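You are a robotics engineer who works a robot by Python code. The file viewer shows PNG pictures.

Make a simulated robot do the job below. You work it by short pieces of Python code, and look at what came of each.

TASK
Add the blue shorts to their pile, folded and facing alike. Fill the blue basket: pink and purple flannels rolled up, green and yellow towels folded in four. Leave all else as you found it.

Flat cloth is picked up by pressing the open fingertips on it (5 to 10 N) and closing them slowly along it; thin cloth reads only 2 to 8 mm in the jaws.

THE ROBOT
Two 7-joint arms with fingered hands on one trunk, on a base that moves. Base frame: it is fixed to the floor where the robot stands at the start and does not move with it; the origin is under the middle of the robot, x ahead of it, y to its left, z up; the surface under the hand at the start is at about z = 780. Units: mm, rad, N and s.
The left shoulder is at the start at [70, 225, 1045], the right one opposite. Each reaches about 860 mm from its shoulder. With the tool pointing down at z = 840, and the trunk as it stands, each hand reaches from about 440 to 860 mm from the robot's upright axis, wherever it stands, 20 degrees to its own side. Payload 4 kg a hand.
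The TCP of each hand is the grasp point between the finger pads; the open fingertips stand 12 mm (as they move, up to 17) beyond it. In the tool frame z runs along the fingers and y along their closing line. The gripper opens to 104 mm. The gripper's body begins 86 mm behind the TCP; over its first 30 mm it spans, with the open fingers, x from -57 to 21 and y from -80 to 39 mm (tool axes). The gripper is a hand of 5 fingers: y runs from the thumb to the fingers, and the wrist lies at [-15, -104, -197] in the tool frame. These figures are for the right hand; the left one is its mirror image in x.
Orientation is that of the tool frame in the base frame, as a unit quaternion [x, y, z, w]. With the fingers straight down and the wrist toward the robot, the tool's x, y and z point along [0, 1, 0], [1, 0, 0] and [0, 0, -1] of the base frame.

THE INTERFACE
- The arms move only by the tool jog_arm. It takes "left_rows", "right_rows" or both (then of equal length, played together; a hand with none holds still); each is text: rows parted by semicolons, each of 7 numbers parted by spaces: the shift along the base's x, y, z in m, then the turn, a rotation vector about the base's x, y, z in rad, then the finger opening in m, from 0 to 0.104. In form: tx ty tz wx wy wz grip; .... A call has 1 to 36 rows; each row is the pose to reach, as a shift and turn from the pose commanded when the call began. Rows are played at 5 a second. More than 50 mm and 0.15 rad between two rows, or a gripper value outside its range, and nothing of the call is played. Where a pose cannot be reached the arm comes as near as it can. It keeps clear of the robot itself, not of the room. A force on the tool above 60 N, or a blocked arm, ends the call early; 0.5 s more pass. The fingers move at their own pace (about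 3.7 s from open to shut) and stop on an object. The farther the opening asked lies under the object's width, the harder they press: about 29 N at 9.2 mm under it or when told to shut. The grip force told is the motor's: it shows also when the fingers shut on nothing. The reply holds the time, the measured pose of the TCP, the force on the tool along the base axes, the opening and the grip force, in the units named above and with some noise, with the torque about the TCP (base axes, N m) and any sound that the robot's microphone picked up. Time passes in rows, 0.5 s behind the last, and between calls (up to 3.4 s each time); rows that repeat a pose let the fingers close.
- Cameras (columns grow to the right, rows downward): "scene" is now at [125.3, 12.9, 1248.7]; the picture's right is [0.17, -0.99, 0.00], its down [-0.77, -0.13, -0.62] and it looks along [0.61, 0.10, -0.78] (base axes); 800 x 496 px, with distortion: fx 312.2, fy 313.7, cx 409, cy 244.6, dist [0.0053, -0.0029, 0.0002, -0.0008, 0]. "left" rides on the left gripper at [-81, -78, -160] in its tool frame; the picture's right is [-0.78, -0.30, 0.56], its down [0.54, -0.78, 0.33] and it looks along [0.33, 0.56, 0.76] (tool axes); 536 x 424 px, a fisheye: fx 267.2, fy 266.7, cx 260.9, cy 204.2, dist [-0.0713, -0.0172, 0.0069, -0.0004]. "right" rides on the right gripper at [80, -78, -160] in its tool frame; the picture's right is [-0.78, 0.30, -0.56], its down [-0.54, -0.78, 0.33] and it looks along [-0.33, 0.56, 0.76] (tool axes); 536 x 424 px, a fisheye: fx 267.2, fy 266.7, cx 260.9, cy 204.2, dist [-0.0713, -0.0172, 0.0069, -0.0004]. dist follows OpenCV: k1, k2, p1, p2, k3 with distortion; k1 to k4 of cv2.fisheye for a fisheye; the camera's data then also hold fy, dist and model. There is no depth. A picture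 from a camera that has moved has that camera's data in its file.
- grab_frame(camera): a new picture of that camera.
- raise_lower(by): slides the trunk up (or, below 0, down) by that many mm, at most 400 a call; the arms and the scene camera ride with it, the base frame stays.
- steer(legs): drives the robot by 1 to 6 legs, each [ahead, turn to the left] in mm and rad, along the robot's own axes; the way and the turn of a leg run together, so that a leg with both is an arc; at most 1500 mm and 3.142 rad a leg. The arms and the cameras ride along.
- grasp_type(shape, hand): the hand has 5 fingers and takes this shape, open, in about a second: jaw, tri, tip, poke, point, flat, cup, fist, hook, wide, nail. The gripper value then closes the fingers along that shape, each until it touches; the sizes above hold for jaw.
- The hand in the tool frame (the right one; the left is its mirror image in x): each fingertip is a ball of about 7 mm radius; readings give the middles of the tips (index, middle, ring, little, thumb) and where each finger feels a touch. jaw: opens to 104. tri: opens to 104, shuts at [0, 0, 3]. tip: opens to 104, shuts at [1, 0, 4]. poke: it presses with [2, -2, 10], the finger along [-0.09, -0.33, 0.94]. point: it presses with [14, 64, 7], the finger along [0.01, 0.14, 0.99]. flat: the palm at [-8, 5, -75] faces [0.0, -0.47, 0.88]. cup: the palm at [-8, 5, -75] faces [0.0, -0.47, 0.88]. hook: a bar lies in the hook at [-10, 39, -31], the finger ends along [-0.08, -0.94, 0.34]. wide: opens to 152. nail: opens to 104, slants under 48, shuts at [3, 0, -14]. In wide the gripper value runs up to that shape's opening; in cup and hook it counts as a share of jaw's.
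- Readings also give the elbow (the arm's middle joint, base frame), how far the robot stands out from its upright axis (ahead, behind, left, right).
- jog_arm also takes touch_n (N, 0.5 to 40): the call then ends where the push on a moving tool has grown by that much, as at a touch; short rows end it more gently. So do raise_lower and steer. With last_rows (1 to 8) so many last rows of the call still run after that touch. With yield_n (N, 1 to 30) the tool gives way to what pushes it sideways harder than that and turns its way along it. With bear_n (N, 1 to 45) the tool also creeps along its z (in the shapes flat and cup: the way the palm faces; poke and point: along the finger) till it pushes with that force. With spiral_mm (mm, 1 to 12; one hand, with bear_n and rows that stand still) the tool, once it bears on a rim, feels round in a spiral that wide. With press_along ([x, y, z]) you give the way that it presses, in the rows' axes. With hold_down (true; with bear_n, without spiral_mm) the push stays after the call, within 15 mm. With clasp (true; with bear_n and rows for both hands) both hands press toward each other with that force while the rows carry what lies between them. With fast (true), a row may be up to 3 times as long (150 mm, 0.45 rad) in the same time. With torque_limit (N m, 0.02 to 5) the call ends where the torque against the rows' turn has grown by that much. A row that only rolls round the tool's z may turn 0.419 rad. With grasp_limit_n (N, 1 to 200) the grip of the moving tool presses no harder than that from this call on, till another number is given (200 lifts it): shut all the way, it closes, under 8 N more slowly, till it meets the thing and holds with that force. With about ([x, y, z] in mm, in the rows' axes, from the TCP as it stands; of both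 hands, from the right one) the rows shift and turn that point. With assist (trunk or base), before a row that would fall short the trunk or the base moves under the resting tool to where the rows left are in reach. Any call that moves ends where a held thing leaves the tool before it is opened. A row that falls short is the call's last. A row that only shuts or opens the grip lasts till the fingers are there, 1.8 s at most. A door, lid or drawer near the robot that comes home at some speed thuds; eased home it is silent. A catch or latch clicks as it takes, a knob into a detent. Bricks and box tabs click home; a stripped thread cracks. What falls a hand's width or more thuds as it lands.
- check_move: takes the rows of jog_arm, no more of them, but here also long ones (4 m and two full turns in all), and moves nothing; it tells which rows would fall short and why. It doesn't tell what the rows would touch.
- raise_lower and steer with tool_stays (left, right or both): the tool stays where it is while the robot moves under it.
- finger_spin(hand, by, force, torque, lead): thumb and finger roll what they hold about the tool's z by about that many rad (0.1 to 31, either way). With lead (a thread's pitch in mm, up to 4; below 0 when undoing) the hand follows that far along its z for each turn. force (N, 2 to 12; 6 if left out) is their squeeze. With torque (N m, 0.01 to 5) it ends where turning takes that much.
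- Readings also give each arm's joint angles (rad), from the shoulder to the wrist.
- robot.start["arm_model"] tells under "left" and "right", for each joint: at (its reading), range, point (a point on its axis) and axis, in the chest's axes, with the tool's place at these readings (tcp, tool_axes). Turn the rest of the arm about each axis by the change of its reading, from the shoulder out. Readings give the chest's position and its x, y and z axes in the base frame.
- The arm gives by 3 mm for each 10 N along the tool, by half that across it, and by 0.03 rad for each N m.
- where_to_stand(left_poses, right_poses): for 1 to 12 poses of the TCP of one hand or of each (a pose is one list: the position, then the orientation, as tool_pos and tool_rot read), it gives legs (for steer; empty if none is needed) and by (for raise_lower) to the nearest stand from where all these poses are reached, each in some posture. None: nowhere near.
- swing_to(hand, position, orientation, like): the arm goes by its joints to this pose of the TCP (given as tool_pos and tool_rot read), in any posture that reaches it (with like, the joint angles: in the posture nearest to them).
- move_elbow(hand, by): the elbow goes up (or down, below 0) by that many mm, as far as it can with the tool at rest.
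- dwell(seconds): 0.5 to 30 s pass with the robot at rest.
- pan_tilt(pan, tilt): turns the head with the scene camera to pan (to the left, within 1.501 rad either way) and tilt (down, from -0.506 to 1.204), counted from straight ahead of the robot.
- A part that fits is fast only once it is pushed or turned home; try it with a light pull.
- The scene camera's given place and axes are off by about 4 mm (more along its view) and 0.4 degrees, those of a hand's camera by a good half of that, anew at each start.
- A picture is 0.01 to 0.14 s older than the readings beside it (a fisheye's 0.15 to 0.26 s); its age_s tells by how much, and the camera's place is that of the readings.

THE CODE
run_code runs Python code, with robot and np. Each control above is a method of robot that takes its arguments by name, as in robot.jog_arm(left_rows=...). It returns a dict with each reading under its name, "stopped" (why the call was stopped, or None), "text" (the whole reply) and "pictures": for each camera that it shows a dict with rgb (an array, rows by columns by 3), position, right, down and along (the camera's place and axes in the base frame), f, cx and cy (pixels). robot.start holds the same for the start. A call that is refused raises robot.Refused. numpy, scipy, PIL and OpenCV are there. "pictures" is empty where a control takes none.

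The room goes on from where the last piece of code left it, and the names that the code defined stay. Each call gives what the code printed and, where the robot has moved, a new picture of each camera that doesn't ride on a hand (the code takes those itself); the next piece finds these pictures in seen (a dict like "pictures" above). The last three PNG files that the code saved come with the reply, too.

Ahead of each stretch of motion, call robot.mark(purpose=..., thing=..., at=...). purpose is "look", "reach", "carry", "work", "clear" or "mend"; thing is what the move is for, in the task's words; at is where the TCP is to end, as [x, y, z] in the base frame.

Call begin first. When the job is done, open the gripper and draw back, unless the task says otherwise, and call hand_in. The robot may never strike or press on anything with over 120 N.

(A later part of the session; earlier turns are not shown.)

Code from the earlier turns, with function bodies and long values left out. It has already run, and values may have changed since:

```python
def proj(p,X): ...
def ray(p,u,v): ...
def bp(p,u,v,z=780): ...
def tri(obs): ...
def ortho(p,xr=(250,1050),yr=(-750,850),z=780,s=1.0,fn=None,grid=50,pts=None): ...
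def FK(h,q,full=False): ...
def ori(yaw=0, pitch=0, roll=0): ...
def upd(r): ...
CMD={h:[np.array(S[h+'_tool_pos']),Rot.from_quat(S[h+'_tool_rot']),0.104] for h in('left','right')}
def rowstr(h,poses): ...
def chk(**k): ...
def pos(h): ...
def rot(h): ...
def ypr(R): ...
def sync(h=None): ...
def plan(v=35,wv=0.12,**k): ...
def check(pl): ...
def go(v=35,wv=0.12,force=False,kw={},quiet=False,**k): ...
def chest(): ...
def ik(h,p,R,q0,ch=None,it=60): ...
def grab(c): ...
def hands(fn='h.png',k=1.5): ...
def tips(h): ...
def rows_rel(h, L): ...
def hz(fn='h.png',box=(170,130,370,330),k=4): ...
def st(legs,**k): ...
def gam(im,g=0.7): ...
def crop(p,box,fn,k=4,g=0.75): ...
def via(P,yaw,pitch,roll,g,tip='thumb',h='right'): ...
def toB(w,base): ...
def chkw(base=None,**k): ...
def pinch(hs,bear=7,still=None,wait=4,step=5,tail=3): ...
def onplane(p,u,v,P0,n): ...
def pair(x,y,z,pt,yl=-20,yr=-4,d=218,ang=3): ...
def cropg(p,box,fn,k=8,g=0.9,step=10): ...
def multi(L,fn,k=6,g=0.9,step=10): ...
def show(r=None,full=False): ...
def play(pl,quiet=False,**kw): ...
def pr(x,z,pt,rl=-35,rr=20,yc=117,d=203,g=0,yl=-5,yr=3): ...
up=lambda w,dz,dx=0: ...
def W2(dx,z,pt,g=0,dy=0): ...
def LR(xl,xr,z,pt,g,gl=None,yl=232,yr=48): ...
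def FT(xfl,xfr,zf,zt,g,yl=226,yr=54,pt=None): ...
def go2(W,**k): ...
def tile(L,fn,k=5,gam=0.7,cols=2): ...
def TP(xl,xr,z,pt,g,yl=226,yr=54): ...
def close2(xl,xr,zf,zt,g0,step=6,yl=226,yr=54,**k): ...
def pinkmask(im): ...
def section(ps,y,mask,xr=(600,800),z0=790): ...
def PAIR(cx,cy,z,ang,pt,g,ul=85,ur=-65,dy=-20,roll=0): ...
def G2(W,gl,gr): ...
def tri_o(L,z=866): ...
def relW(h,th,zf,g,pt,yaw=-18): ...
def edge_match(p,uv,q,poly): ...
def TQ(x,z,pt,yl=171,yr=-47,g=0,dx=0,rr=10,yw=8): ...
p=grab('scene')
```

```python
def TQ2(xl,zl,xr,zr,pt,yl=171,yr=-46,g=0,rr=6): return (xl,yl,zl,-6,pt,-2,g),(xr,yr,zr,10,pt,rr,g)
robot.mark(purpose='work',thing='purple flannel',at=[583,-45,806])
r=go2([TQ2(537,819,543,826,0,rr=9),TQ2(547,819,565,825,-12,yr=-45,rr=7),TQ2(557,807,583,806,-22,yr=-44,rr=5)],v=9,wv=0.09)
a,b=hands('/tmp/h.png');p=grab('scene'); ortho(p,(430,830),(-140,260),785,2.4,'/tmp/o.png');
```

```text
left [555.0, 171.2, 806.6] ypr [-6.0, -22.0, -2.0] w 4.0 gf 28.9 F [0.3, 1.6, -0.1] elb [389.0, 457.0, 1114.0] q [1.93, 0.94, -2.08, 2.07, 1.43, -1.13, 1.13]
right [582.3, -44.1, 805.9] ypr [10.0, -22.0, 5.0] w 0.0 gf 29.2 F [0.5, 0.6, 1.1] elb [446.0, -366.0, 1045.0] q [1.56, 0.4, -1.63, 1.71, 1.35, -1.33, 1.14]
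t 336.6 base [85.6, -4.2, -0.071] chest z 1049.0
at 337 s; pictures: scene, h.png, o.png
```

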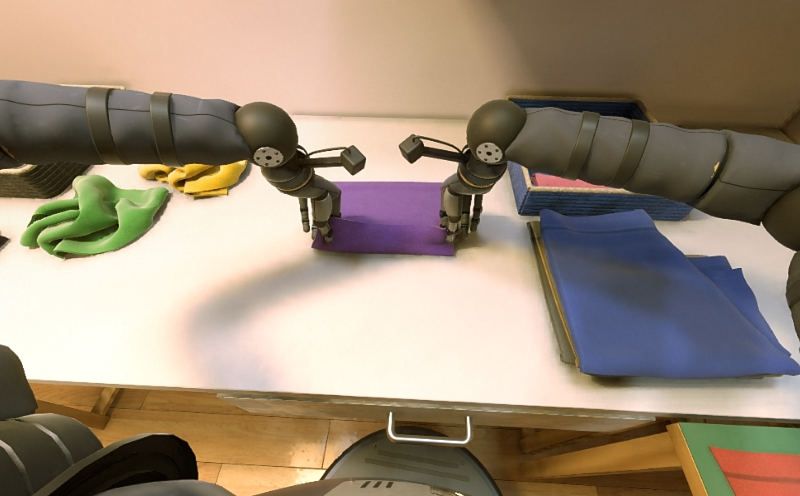

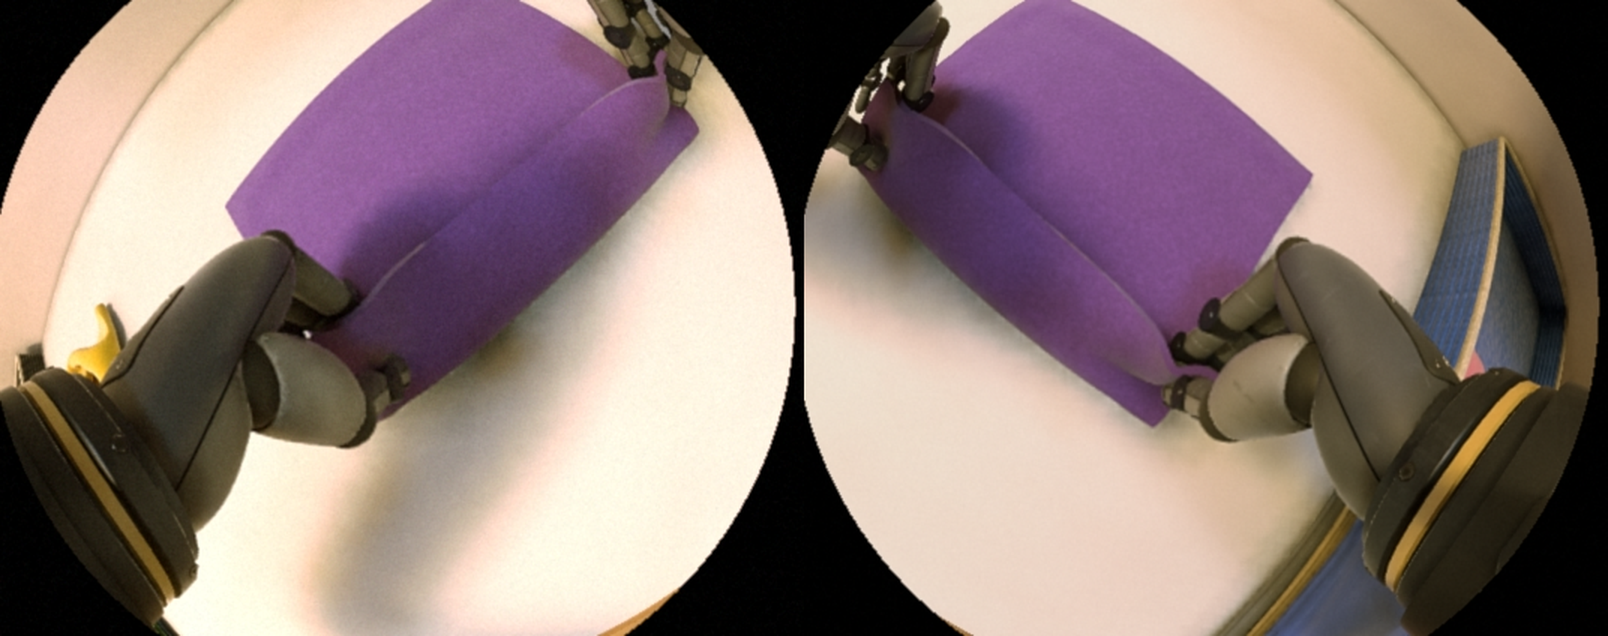

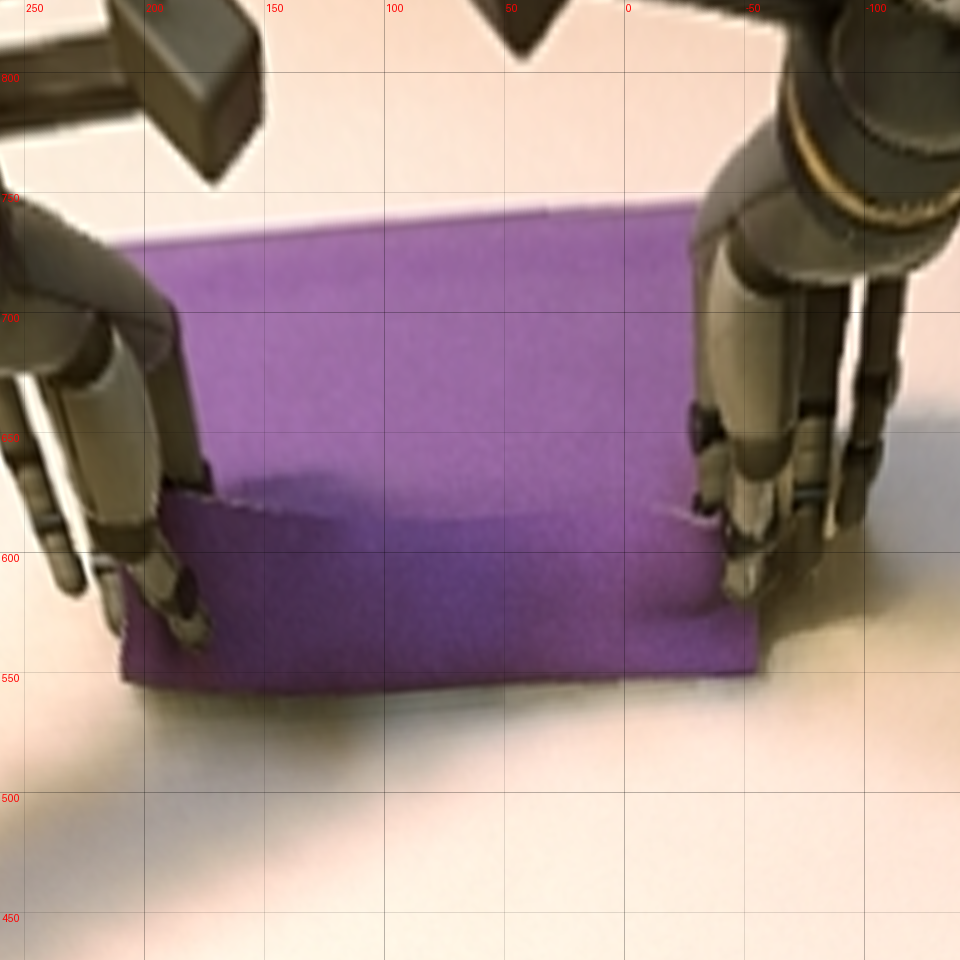

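```python
def TH(xl,xr,z,pt,g,yl=171,yr=-44,zl=None): return via((xl,yl,zl or z),-8,pt,-2,g,h='left'),via((xr,yr,z),11,pt,4,g)
robot.mark(purpose='clear',thing='purple flannel',at=[575,-30,838])
W=[TQ2(549,807,570,806,-22,yr=-43,rr=5),TH(543,563,808,-16,14),TH(552,568,806,-8,30),TH(566,578,803,-2,40,yr=-42),TH(568,580,822,2,42,yr=-38),TH(530,536,836,7,40,yl=172,yr=-16)]
r=go2(W,v=[6,3,4,5,12,25],wv=0.07)
a,b=hands('/tmp/h.png');p=grab('scene'); ortho(p,(430,830),(-140,260),790,2.4,'/tmp/o.png');
```

```text
left [555.4, 168.3, 843.6] ypr [-8.0, 7.0, -2.0] w 40.6 gf 0.1 F [0.1, 0.5, 0.8] elb [340.0, 496.0, 1095.0] q [1.93, 1.14, -2.07, 2.44, 0.75, -1.12, 1.48]
right [562.3, -11.7, 843.1] ypr [11.0, 7.0, 4.0] w 39.4 gf 0.0 F [-0.1, -0.8, -0.3] elb [442.0, -375.0, 1051.0] q [1.58, 0.43, -1.67, 2.13, 0.76, -1.36, 1.58]
t 340.5 base [85.6, -4.2, -0.071] chest z 1049.6
at 340 s; pictures: scene, h.png, o.png
```

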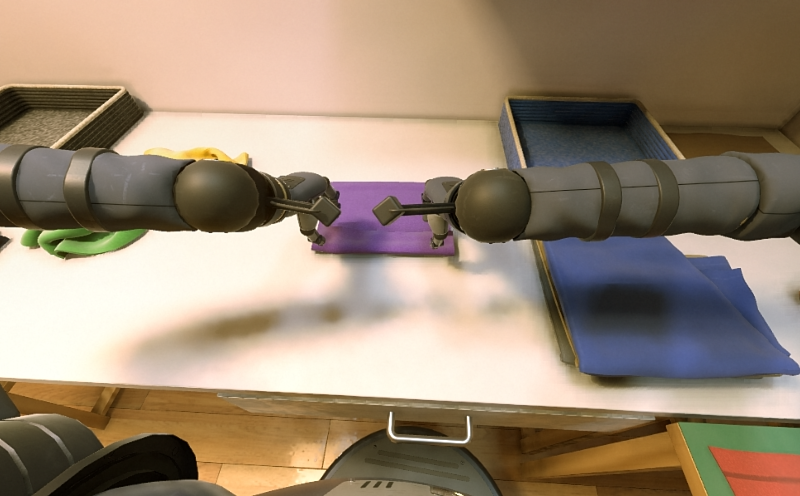

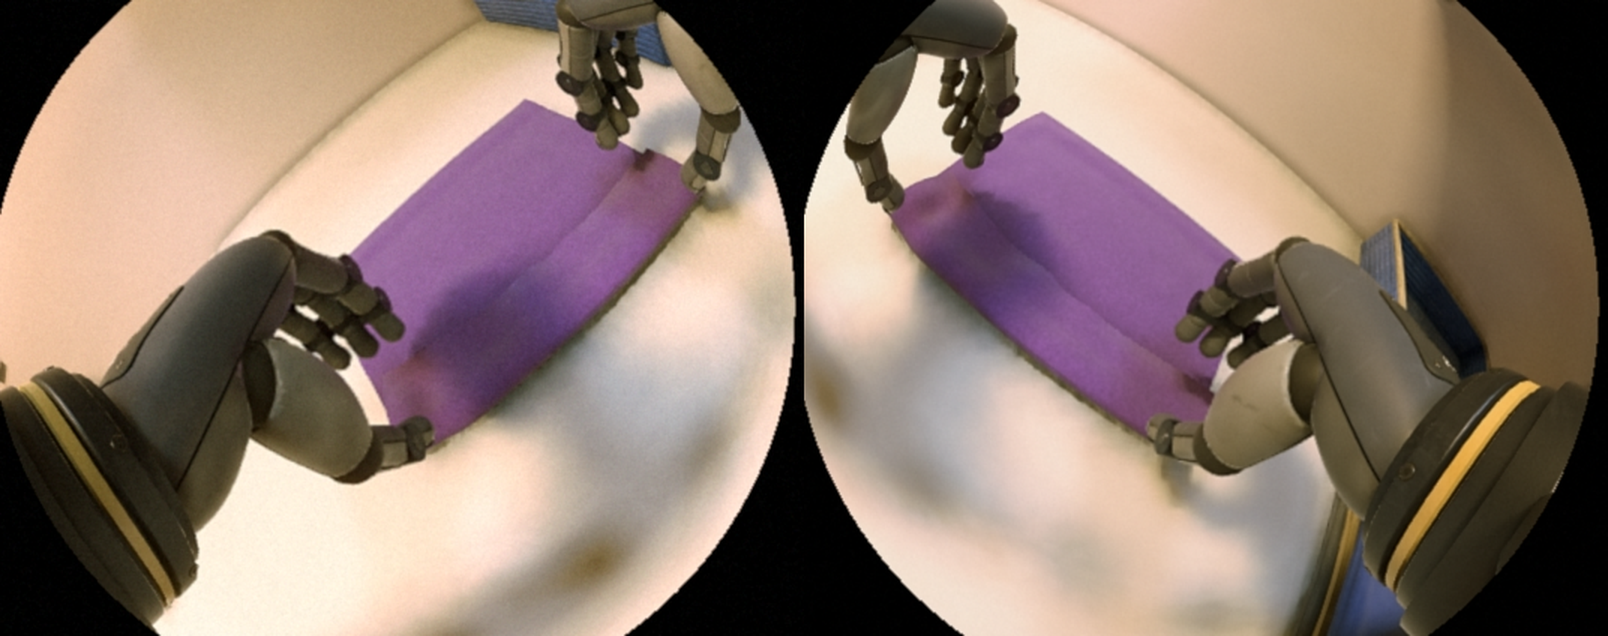

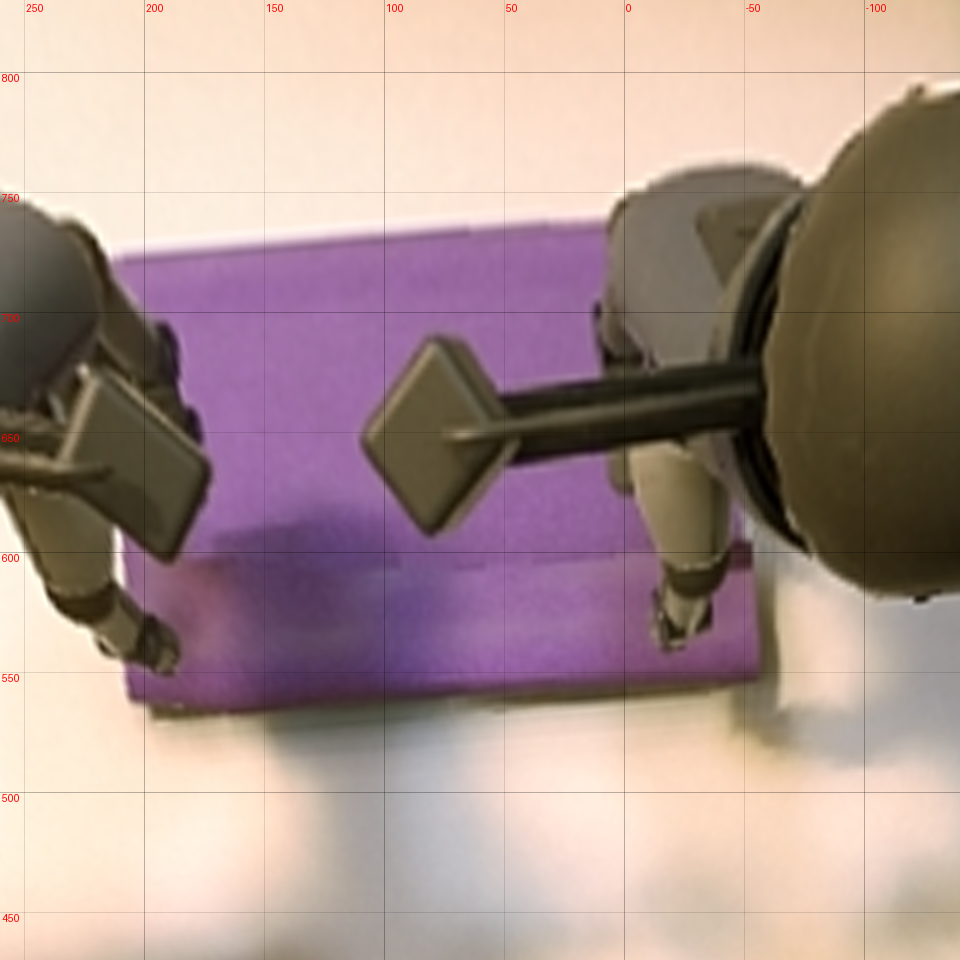

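```python
YL,YR=162,-10
def take(xl,xr,zf,g0):
    A=FT(xl,xr,zf+1.2,787,g0,yl=YL,yr=YR)
    robot.mark(purpose='reach',thing=THING,at=[float(v) for v in A[1][:3]])
    r=go2([(up(A[0],28,0),up(A[1],28,0)),(up(A[0],9),up(A[1],9)),A],v=[22,13,5],quiet=True)
    robot.mark(purpose='work',thing=THING,at=[xr-11,YR,794])
    r=close2(xl,xr,zf,786.0,g0,5,yl=YL,yr=YR)
    a,b=hands('/tmp/h.png')
    tile([(a,(200,150,380,300)),(a,(320,30,500,180)),(b,(150,150,330,300)),(b,(10,30,190,180))],'/tmp/m.png',k=3,gam=0.55)
THING='purple flannel'
take(569,578,791.5,36)
```

```text
left [556.7, 161.0, 793.8] ypr [-12.0, 15.0, -3.0] w 8.1 gf 29.2 F [0.3, -0.7, 4.6] elb [339.0, 501.0, 1059.0] q [1.71, 1.16, -2.13, 2.44, 0.3, -1.02, 1.61]
right [566.1, -9.7, 794.0] ypr [12.0, 14.0, 3.0] w 8.4 gf 29.1 F [0.1, 0.5, 4.5] elb [441.0, -371.0, 1014.0] q [1.47, 0.42, -1.79, 2.14, 0.44, -1.35, 1.68]
t 344.5 base [85.6, -4.2, -0.071] chest z 1048.9
at 345 s; pictures: scene, h.png, m.png
```

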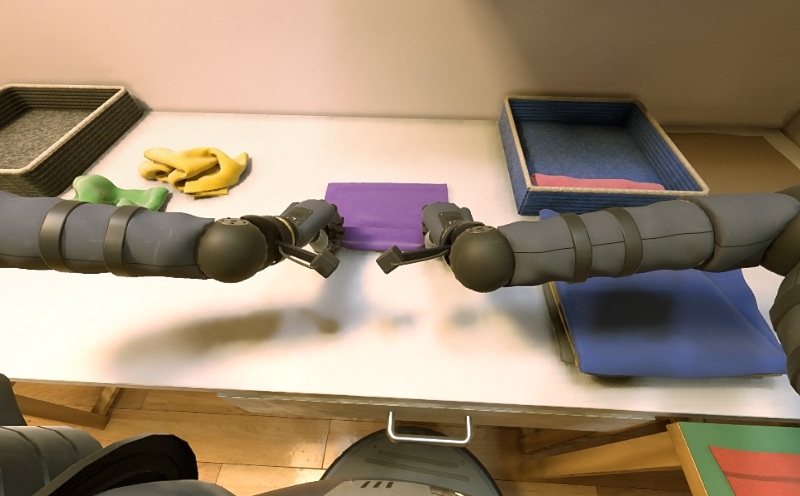

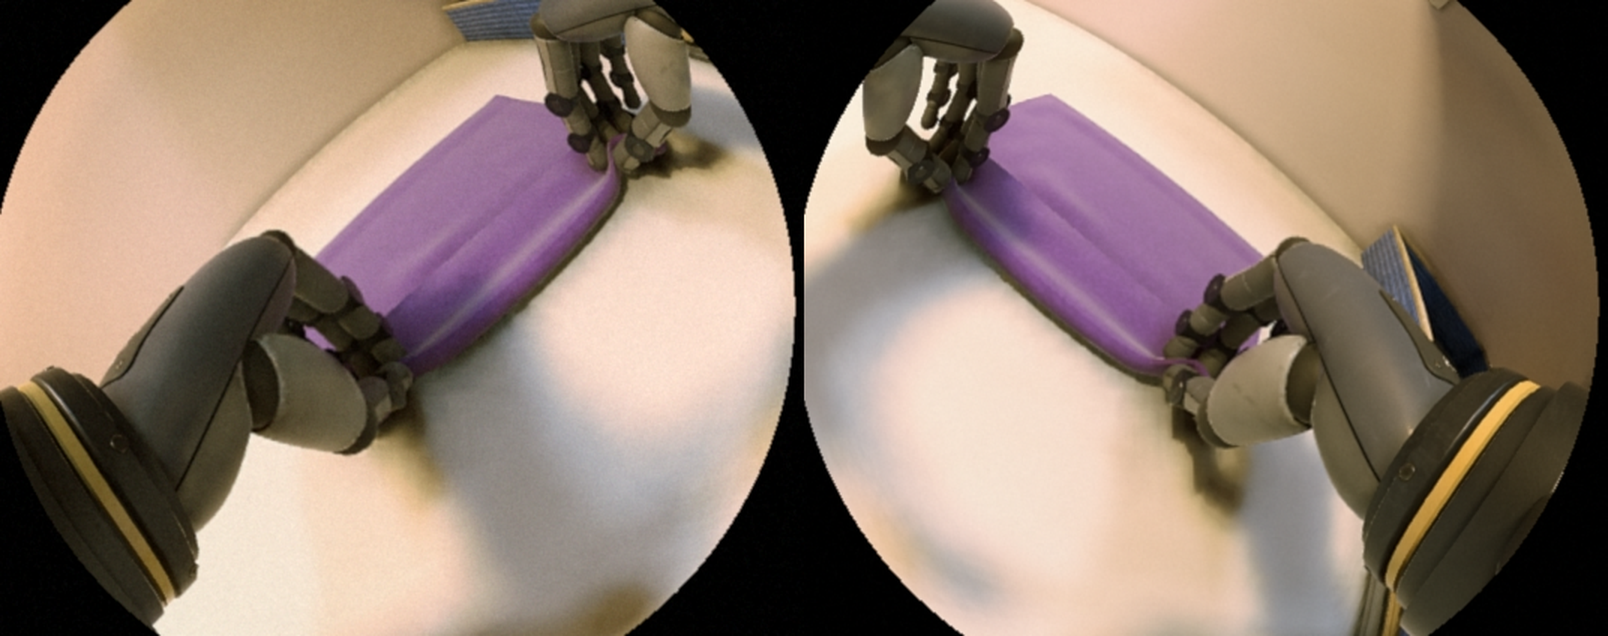

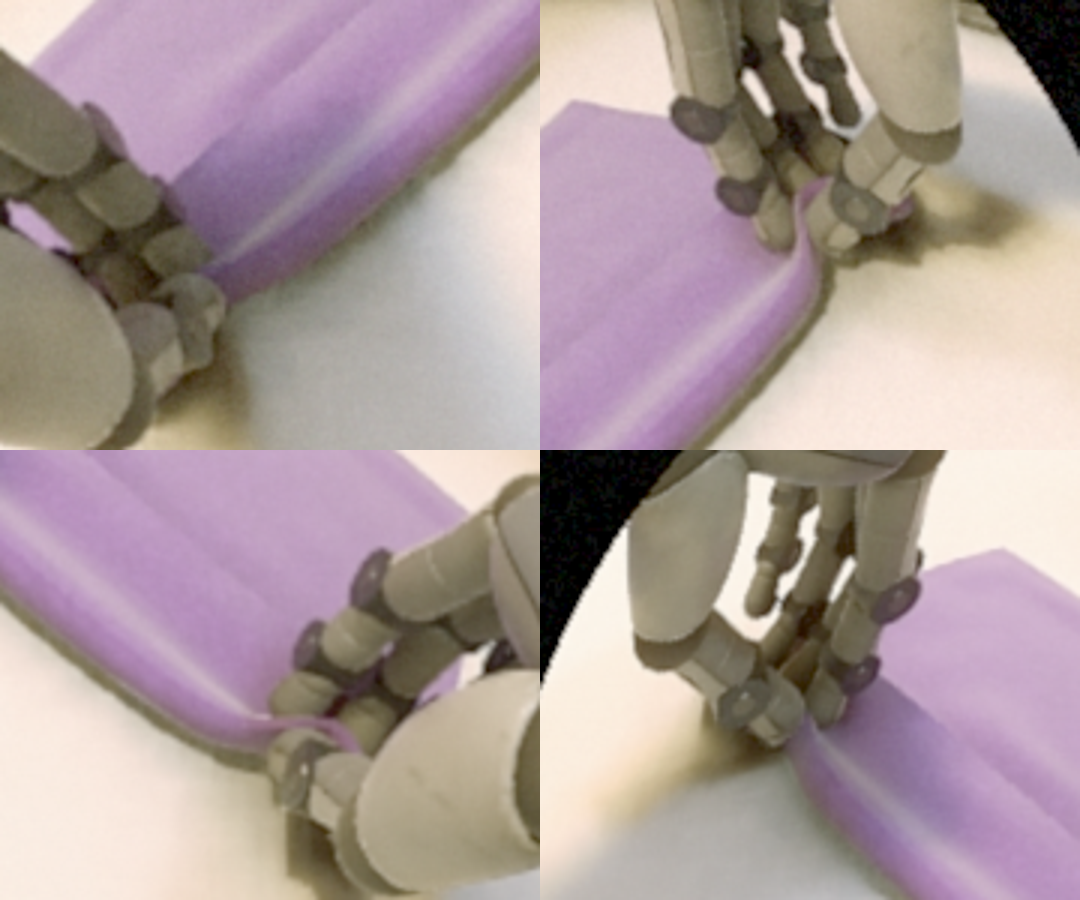

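```python
def flip(el,er,ze,top):
    sl,sr=CMD['left'][0][0],CMD['right'][0][0]
    robot.mark(purpose='work',thing=THING,at=[er,YR,ze])
    W=[TP(sl+f*(el-sl),sr+f*(er-sr),z,pt,0,yl=YL,yr=YR) for f,z,pt in [(0.0,813,11),(0.18,top-8,4),(0.45,top,-4),(0.77,top-6,-13),(1,ze,-18)]]
    return go2(W,v=11)
def letgo(el,er,z,nl,nr,g=40,zh=840):
    robot.mark(purpose='clear',thing=THING,at=[nr,YR,zh+6])
    W=[LR(el-6,er-6,z,-12,13,yl=YL+2,yr=YR-2),LR(el-1,er-1,z-1,-4,29,yl=YL+5,yr=YR-2),LR(el+5,er+5,z-2,0,38,yl=YL+7,yr=YR-2),LR(el+2,er+2,z+19,3,40,yl=YL+7,yr=YR-3),LR(nl,nr,zh,8,g,yl=YL+6,yr=YR-6)]
    r=go2(W,v=[3,4,5,12,25],wv=0.07)
    a,b=hands('/tmp/h.png');p=grab('scene'); ortho(p,(480,830),(-140,260),790,2.4,'/tmp/o.png'); return p,a,b
r=flip(630,638,806,836)
a,b=hands('/tmp/h.png');p=grab('scene'); ortho(p,(480,830),(-140,260),790,2.4,'/tmp/o.png');
```

```text
left [630.1, 163.3, 804.5] ypr [-12.0, -18.0, -3.0] w 7.4 gf 28.8 F [1.0, 0.5, 0.3] elb [415.0, 429.0, 1119.0] q [1.91, 0.82, -2.1, 1.82, 1.49, -0.99, 0.9]
right [638.4, -11.3, 803.8] ypr [12.0, -18.0, 3.0] w 5.0 gf 28.9 F [0.0, 0.3, -0.2] elb [462.0, -318.0, 1047.0] q [1.57, 0.25, -1.65, 1.47, 1.32, -1.27, 1.02]
t 347.3 base [85.6, -4.2, -0.071] chest z 1049.6
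at 347 s; pictures: scene, h.png, o.png
```

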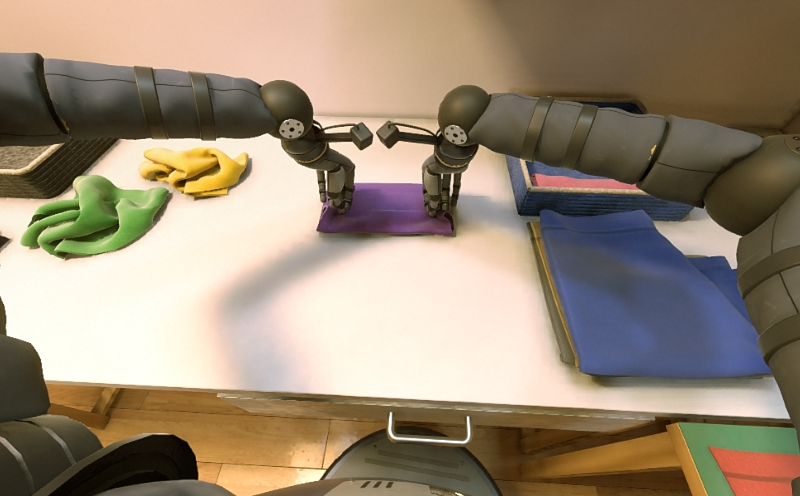

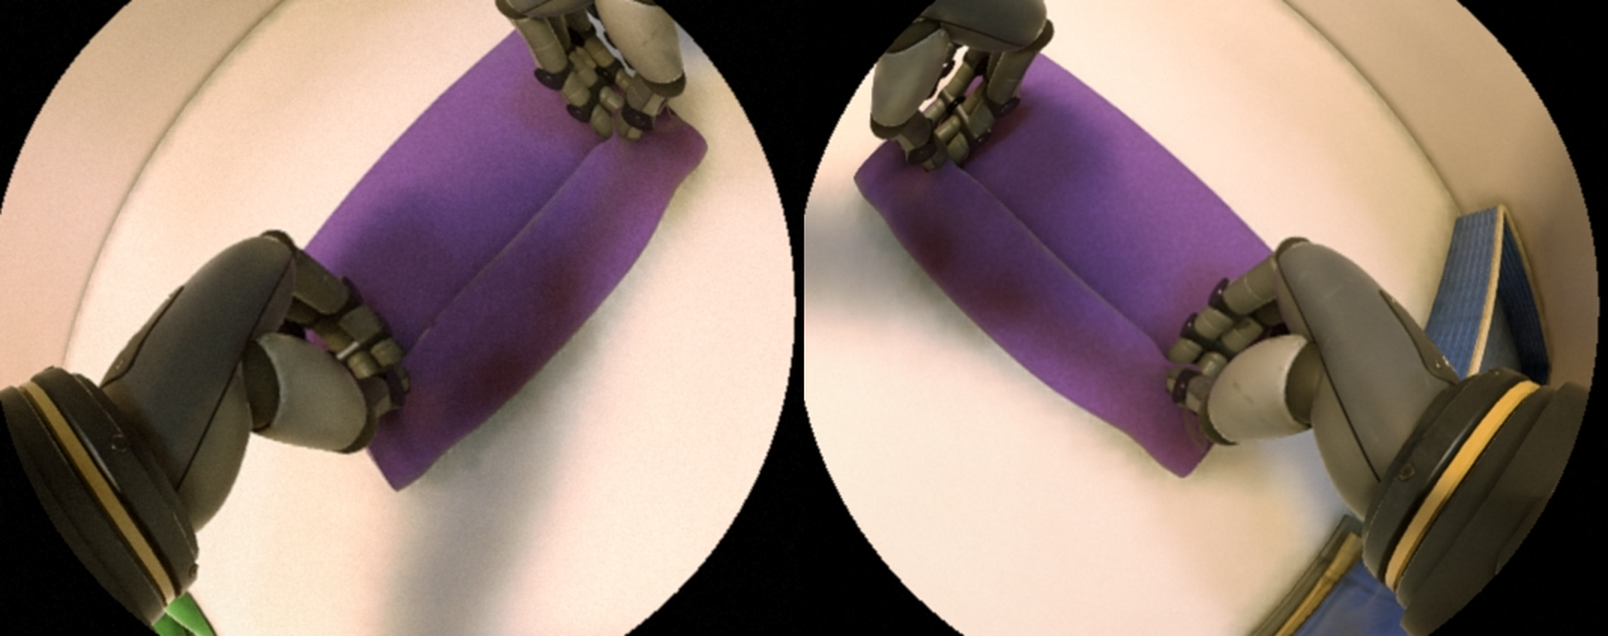

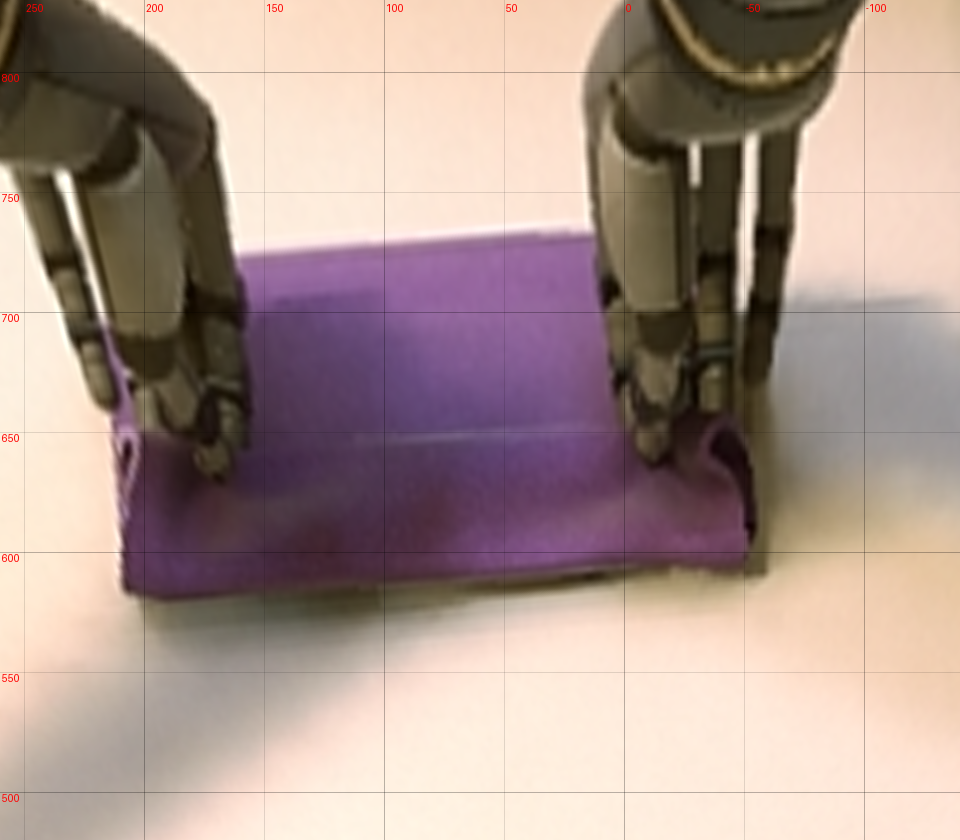

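```python
p,a,b=letgo(630,638,805,592,602)
```

```text
left [617.0, 162.8, 847.6] ypr [-12.0, 8.0, -3.0] w 36.0 gf 0.0 F [-0.1, 2.2, 0.1] elb [359.0, 483.0, 1104.0] q [1.95, 1.06, -2.08, 2.21, 0.85, -0.93, 1.32]
right [626.2, -10.3, 848.5] ypr [12.0, 8.0, 3.0] w 39.4 gf 0.0 F [-0.8, -0.4, -1.1] elb [446.0, -366.0, 1061.0] q [1.62, 0.4, -1.68, 1.92, 0.81, -1.22, 1.44]
t 351.0 base [85.6, -4.2, -0.071] chest z 1048.2
at 351 s; pictures: scene, h.png, o.png
```

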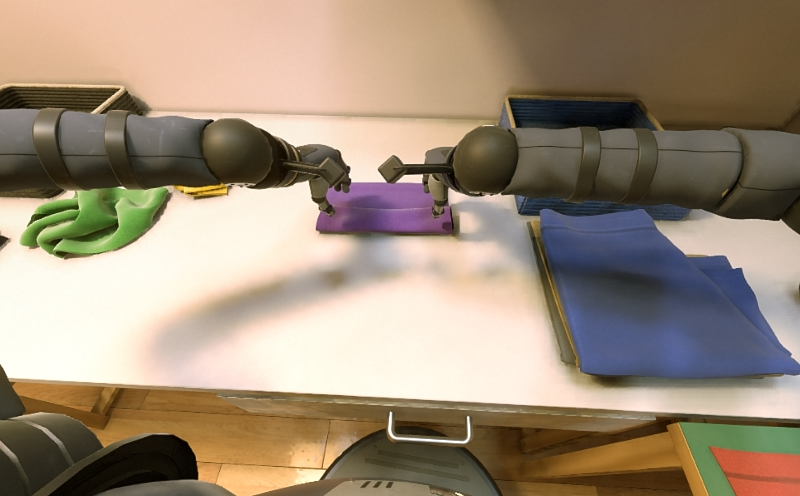

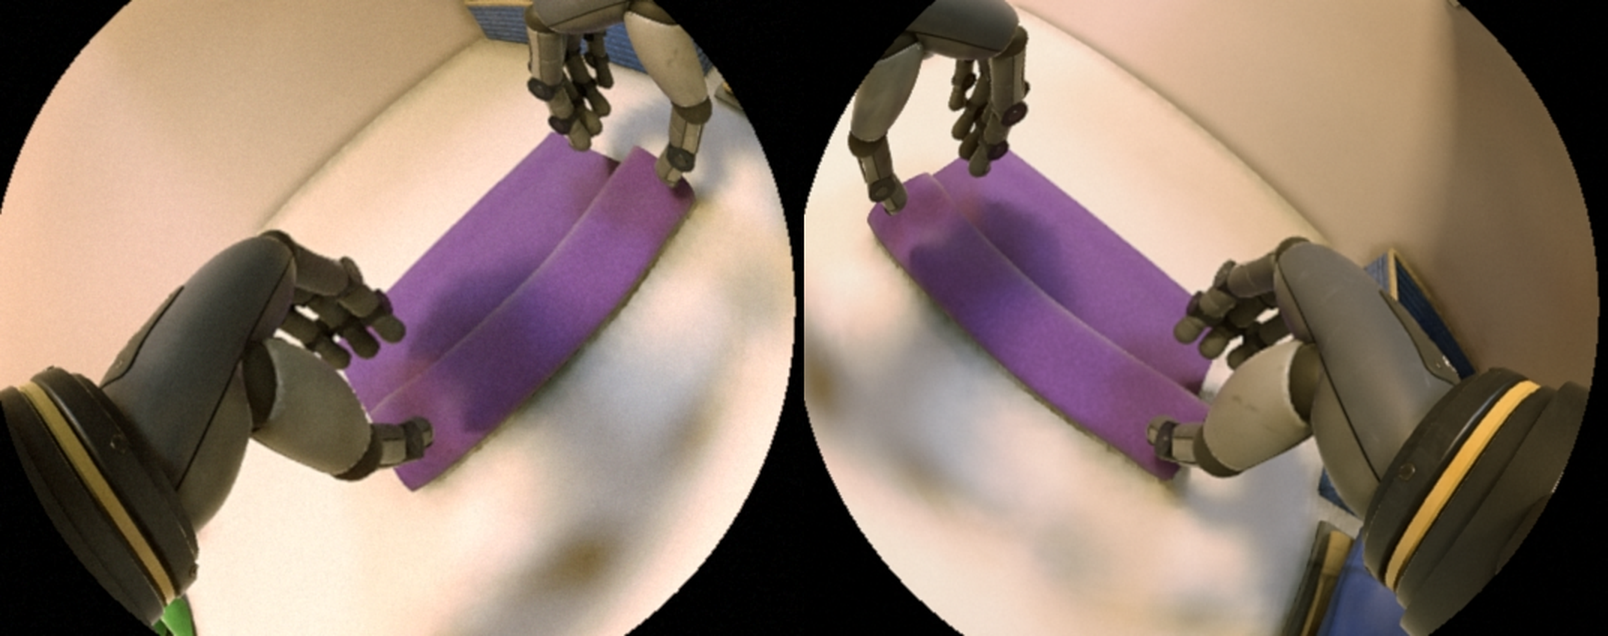

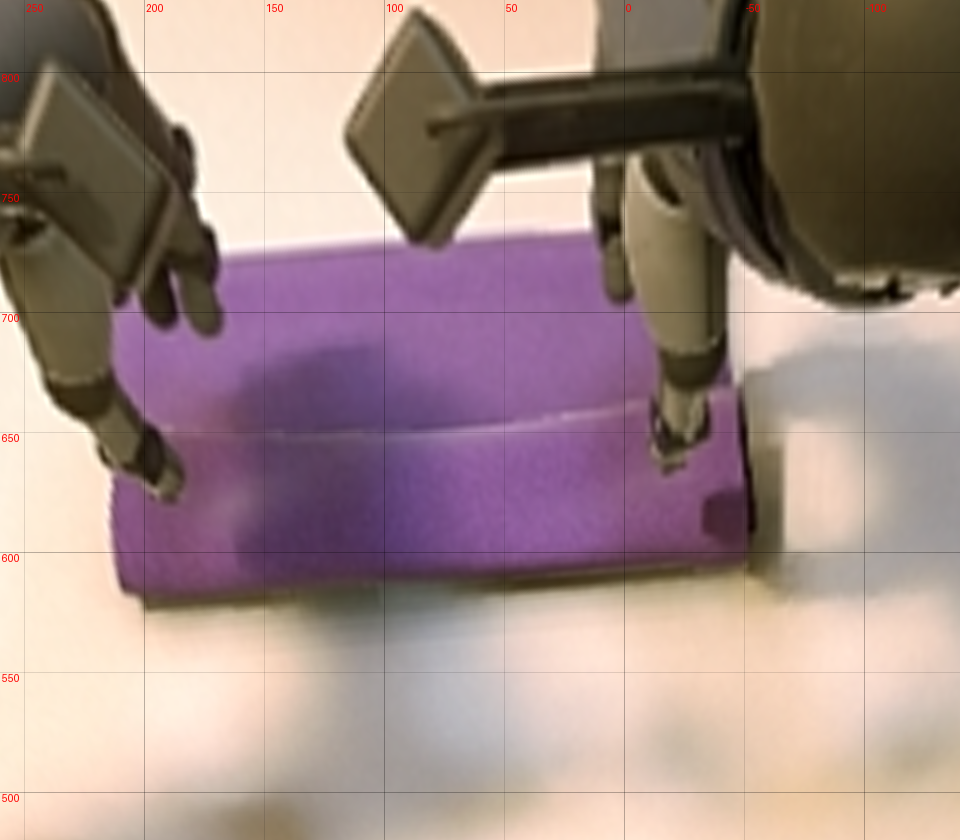

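```python
take(620,629,792.8,40)
```

```text
left [606.7, 160.7, 795.8] ypr [-12.0, 18.0, -3.0] w 12.4 gf 28.9 F [-1.1, 0.3, 6.0] elb [353.0, 492.0, 1057.0] q [1.68, 1.12, -2.08, 2.29, 0.27, -0.92, 1.62]
right [616.3, -10.6, 797.1] ypr [12.0, 18.0, 3.0] w 5.6 gf 29.1 F [-1.3, -0.6, 9.7] elb [441.0, -372.0, 1012.0] q [1.46, 0.42, -1.78, 2.01, 0.39, -1.23, 1.62]
t 354.9 base [85.6, -4.2, -0.071] chest z 1049.5
at 355 s; pictures: scene, h.png, m.png
```

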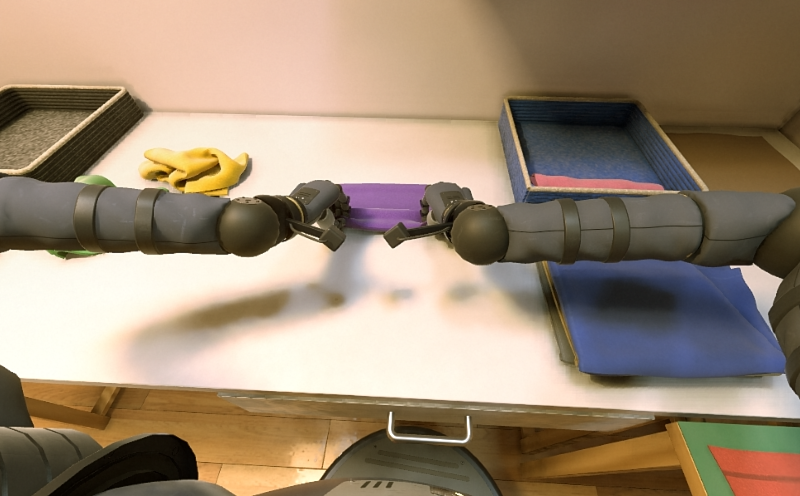

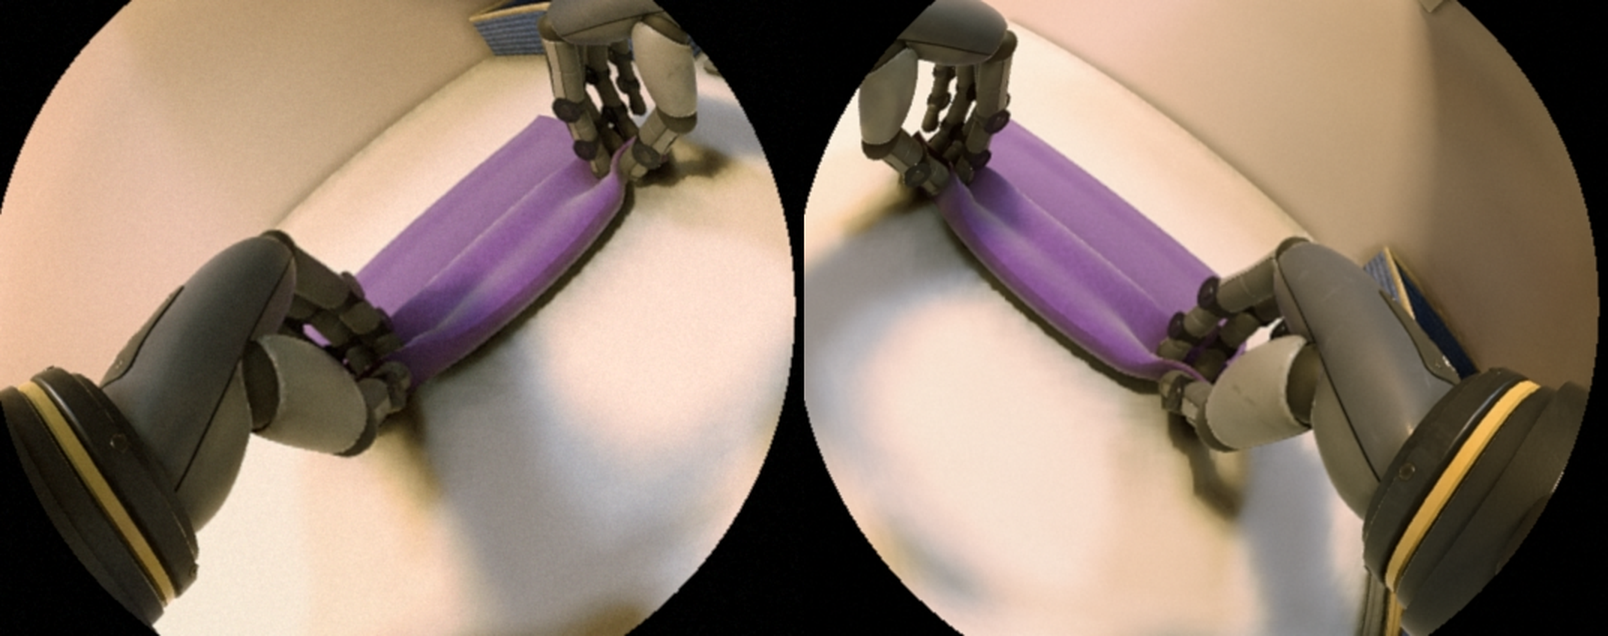

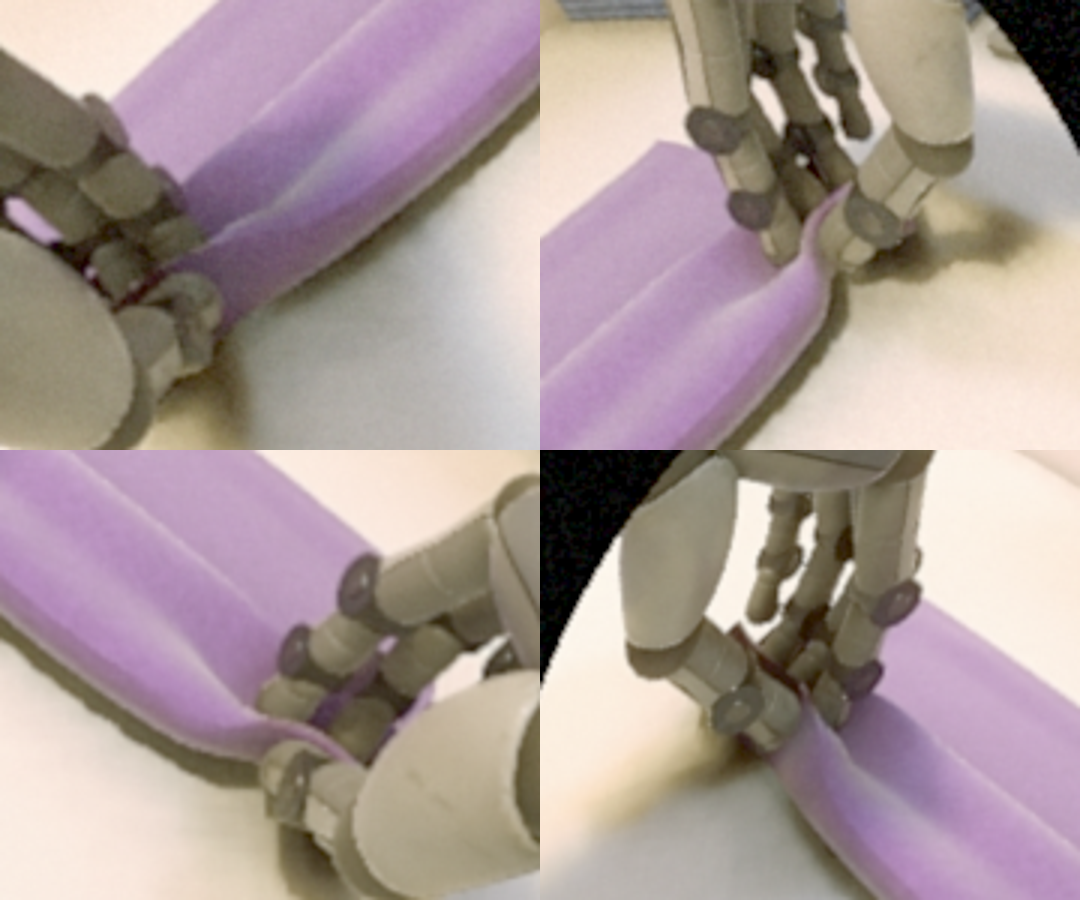

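```python
r=flip(676,686,810,836)
if not r['stopped']: p,a,b=letgo(676,686,810,642,652,g=42,zh=843)
```

```text
left [678.2, 163.5, 807.7] ypr [-12.0, -18.0, -3.0] w 2.8 gf 28.7 F [0.2, 2.5, 0.9] elb [435.0, 405.0, 1116.0] q [1.87, 0.73, -2.08, 1.6, 1.6, -0.98, 0.74]
right [687.5, -10.1, 806.8] ypr [12.0, -18.0, 3.0] w 2.5 gf 29.2 F [-0.3, 0.0, 0.9] elb [468.0, -290.0, 1046.9] q [1.57, 0.16, -1.64, 1.22, 1.38, -1.24, 0.85]
t 358.1 base [85.6, -4.2, -0.071] chest z 1049.3
left [667.5, 162.0, 851.3] ypr [-12.0, 8.0, -3.0] w 41.9 gf 0.0 F [-0.5, 0.5, -0.5] elb [380.0, 464.0, 1114.0] q [1.95, 0.97, -2.09, 2.03, 0.92, -0.83, 1.25]
right [678.2, -10.2, 851.5] ypr [12.0, 8.0, 3.0] w 40.9 gf 0.1 F [-0.3, -0.2, 1.1] elb [451.0, -353.0, 1063.0] q [1.62, 0.36, -1.69, 1.72, 0.86, -1.12, 1.31]
t 361.9 base [85.6, -4.2, -0.071] chest z 1048.9
at 362 s; pictures: scene, h.png, o.png
```

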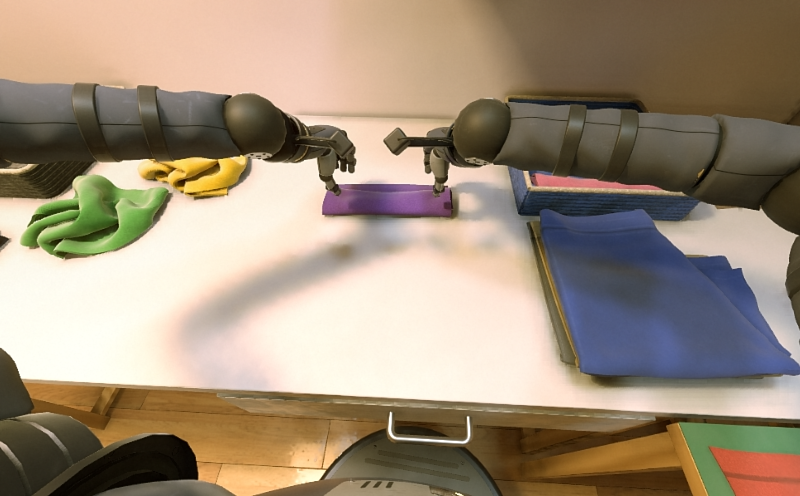

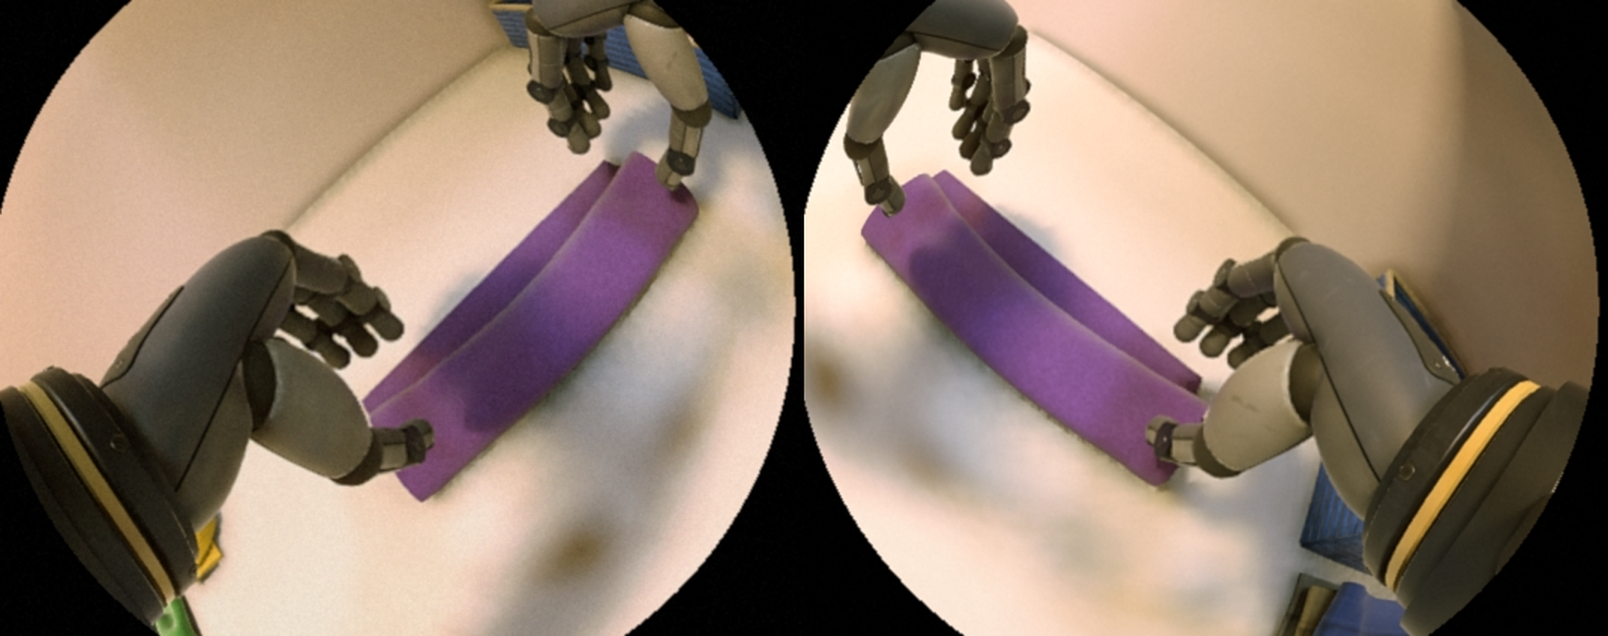

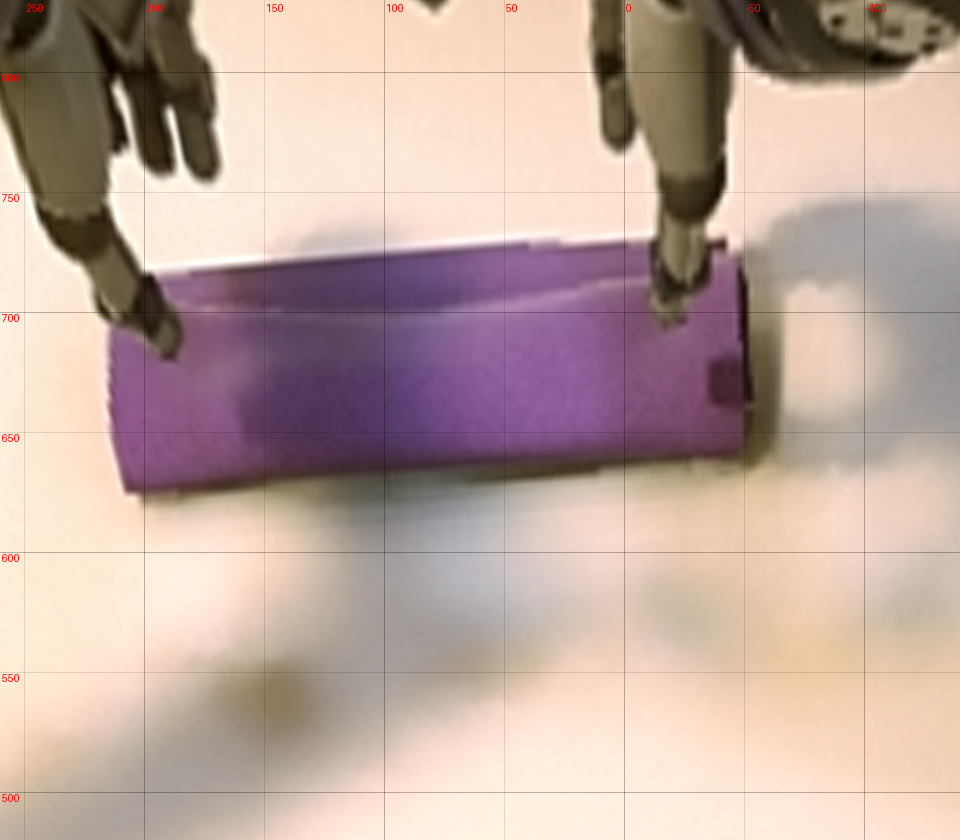

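```python
take(666,677,793.8,40)
```

```text
left [654.0, 161.7, 797.8] ypr [-12.0, 21.0, -3.0] w 7.1 gf 28.9 F [0.3, 1.9, 8.3] elb [369.0, 481.0, 1055.0] q [1.66, 1.06, -2.05, 2.14, 0.26, -0.84, 1.62]
right [664.0, -9.7, 797.7] ypr [12.0, 21.0, 3.0] w 8.1 gf 29.0 F [-1.8, -1.3, 10.1] elb [443.0, -366.0, 1012.0] q [1.47, 0.4, -1.78, 1.87, 0.35, -1.11, 1.6]
t 366.1 base [85.6, -4.2, -0.071] chest z 1048.7
at 366 s; pictures: scene, h.png, m.png
```

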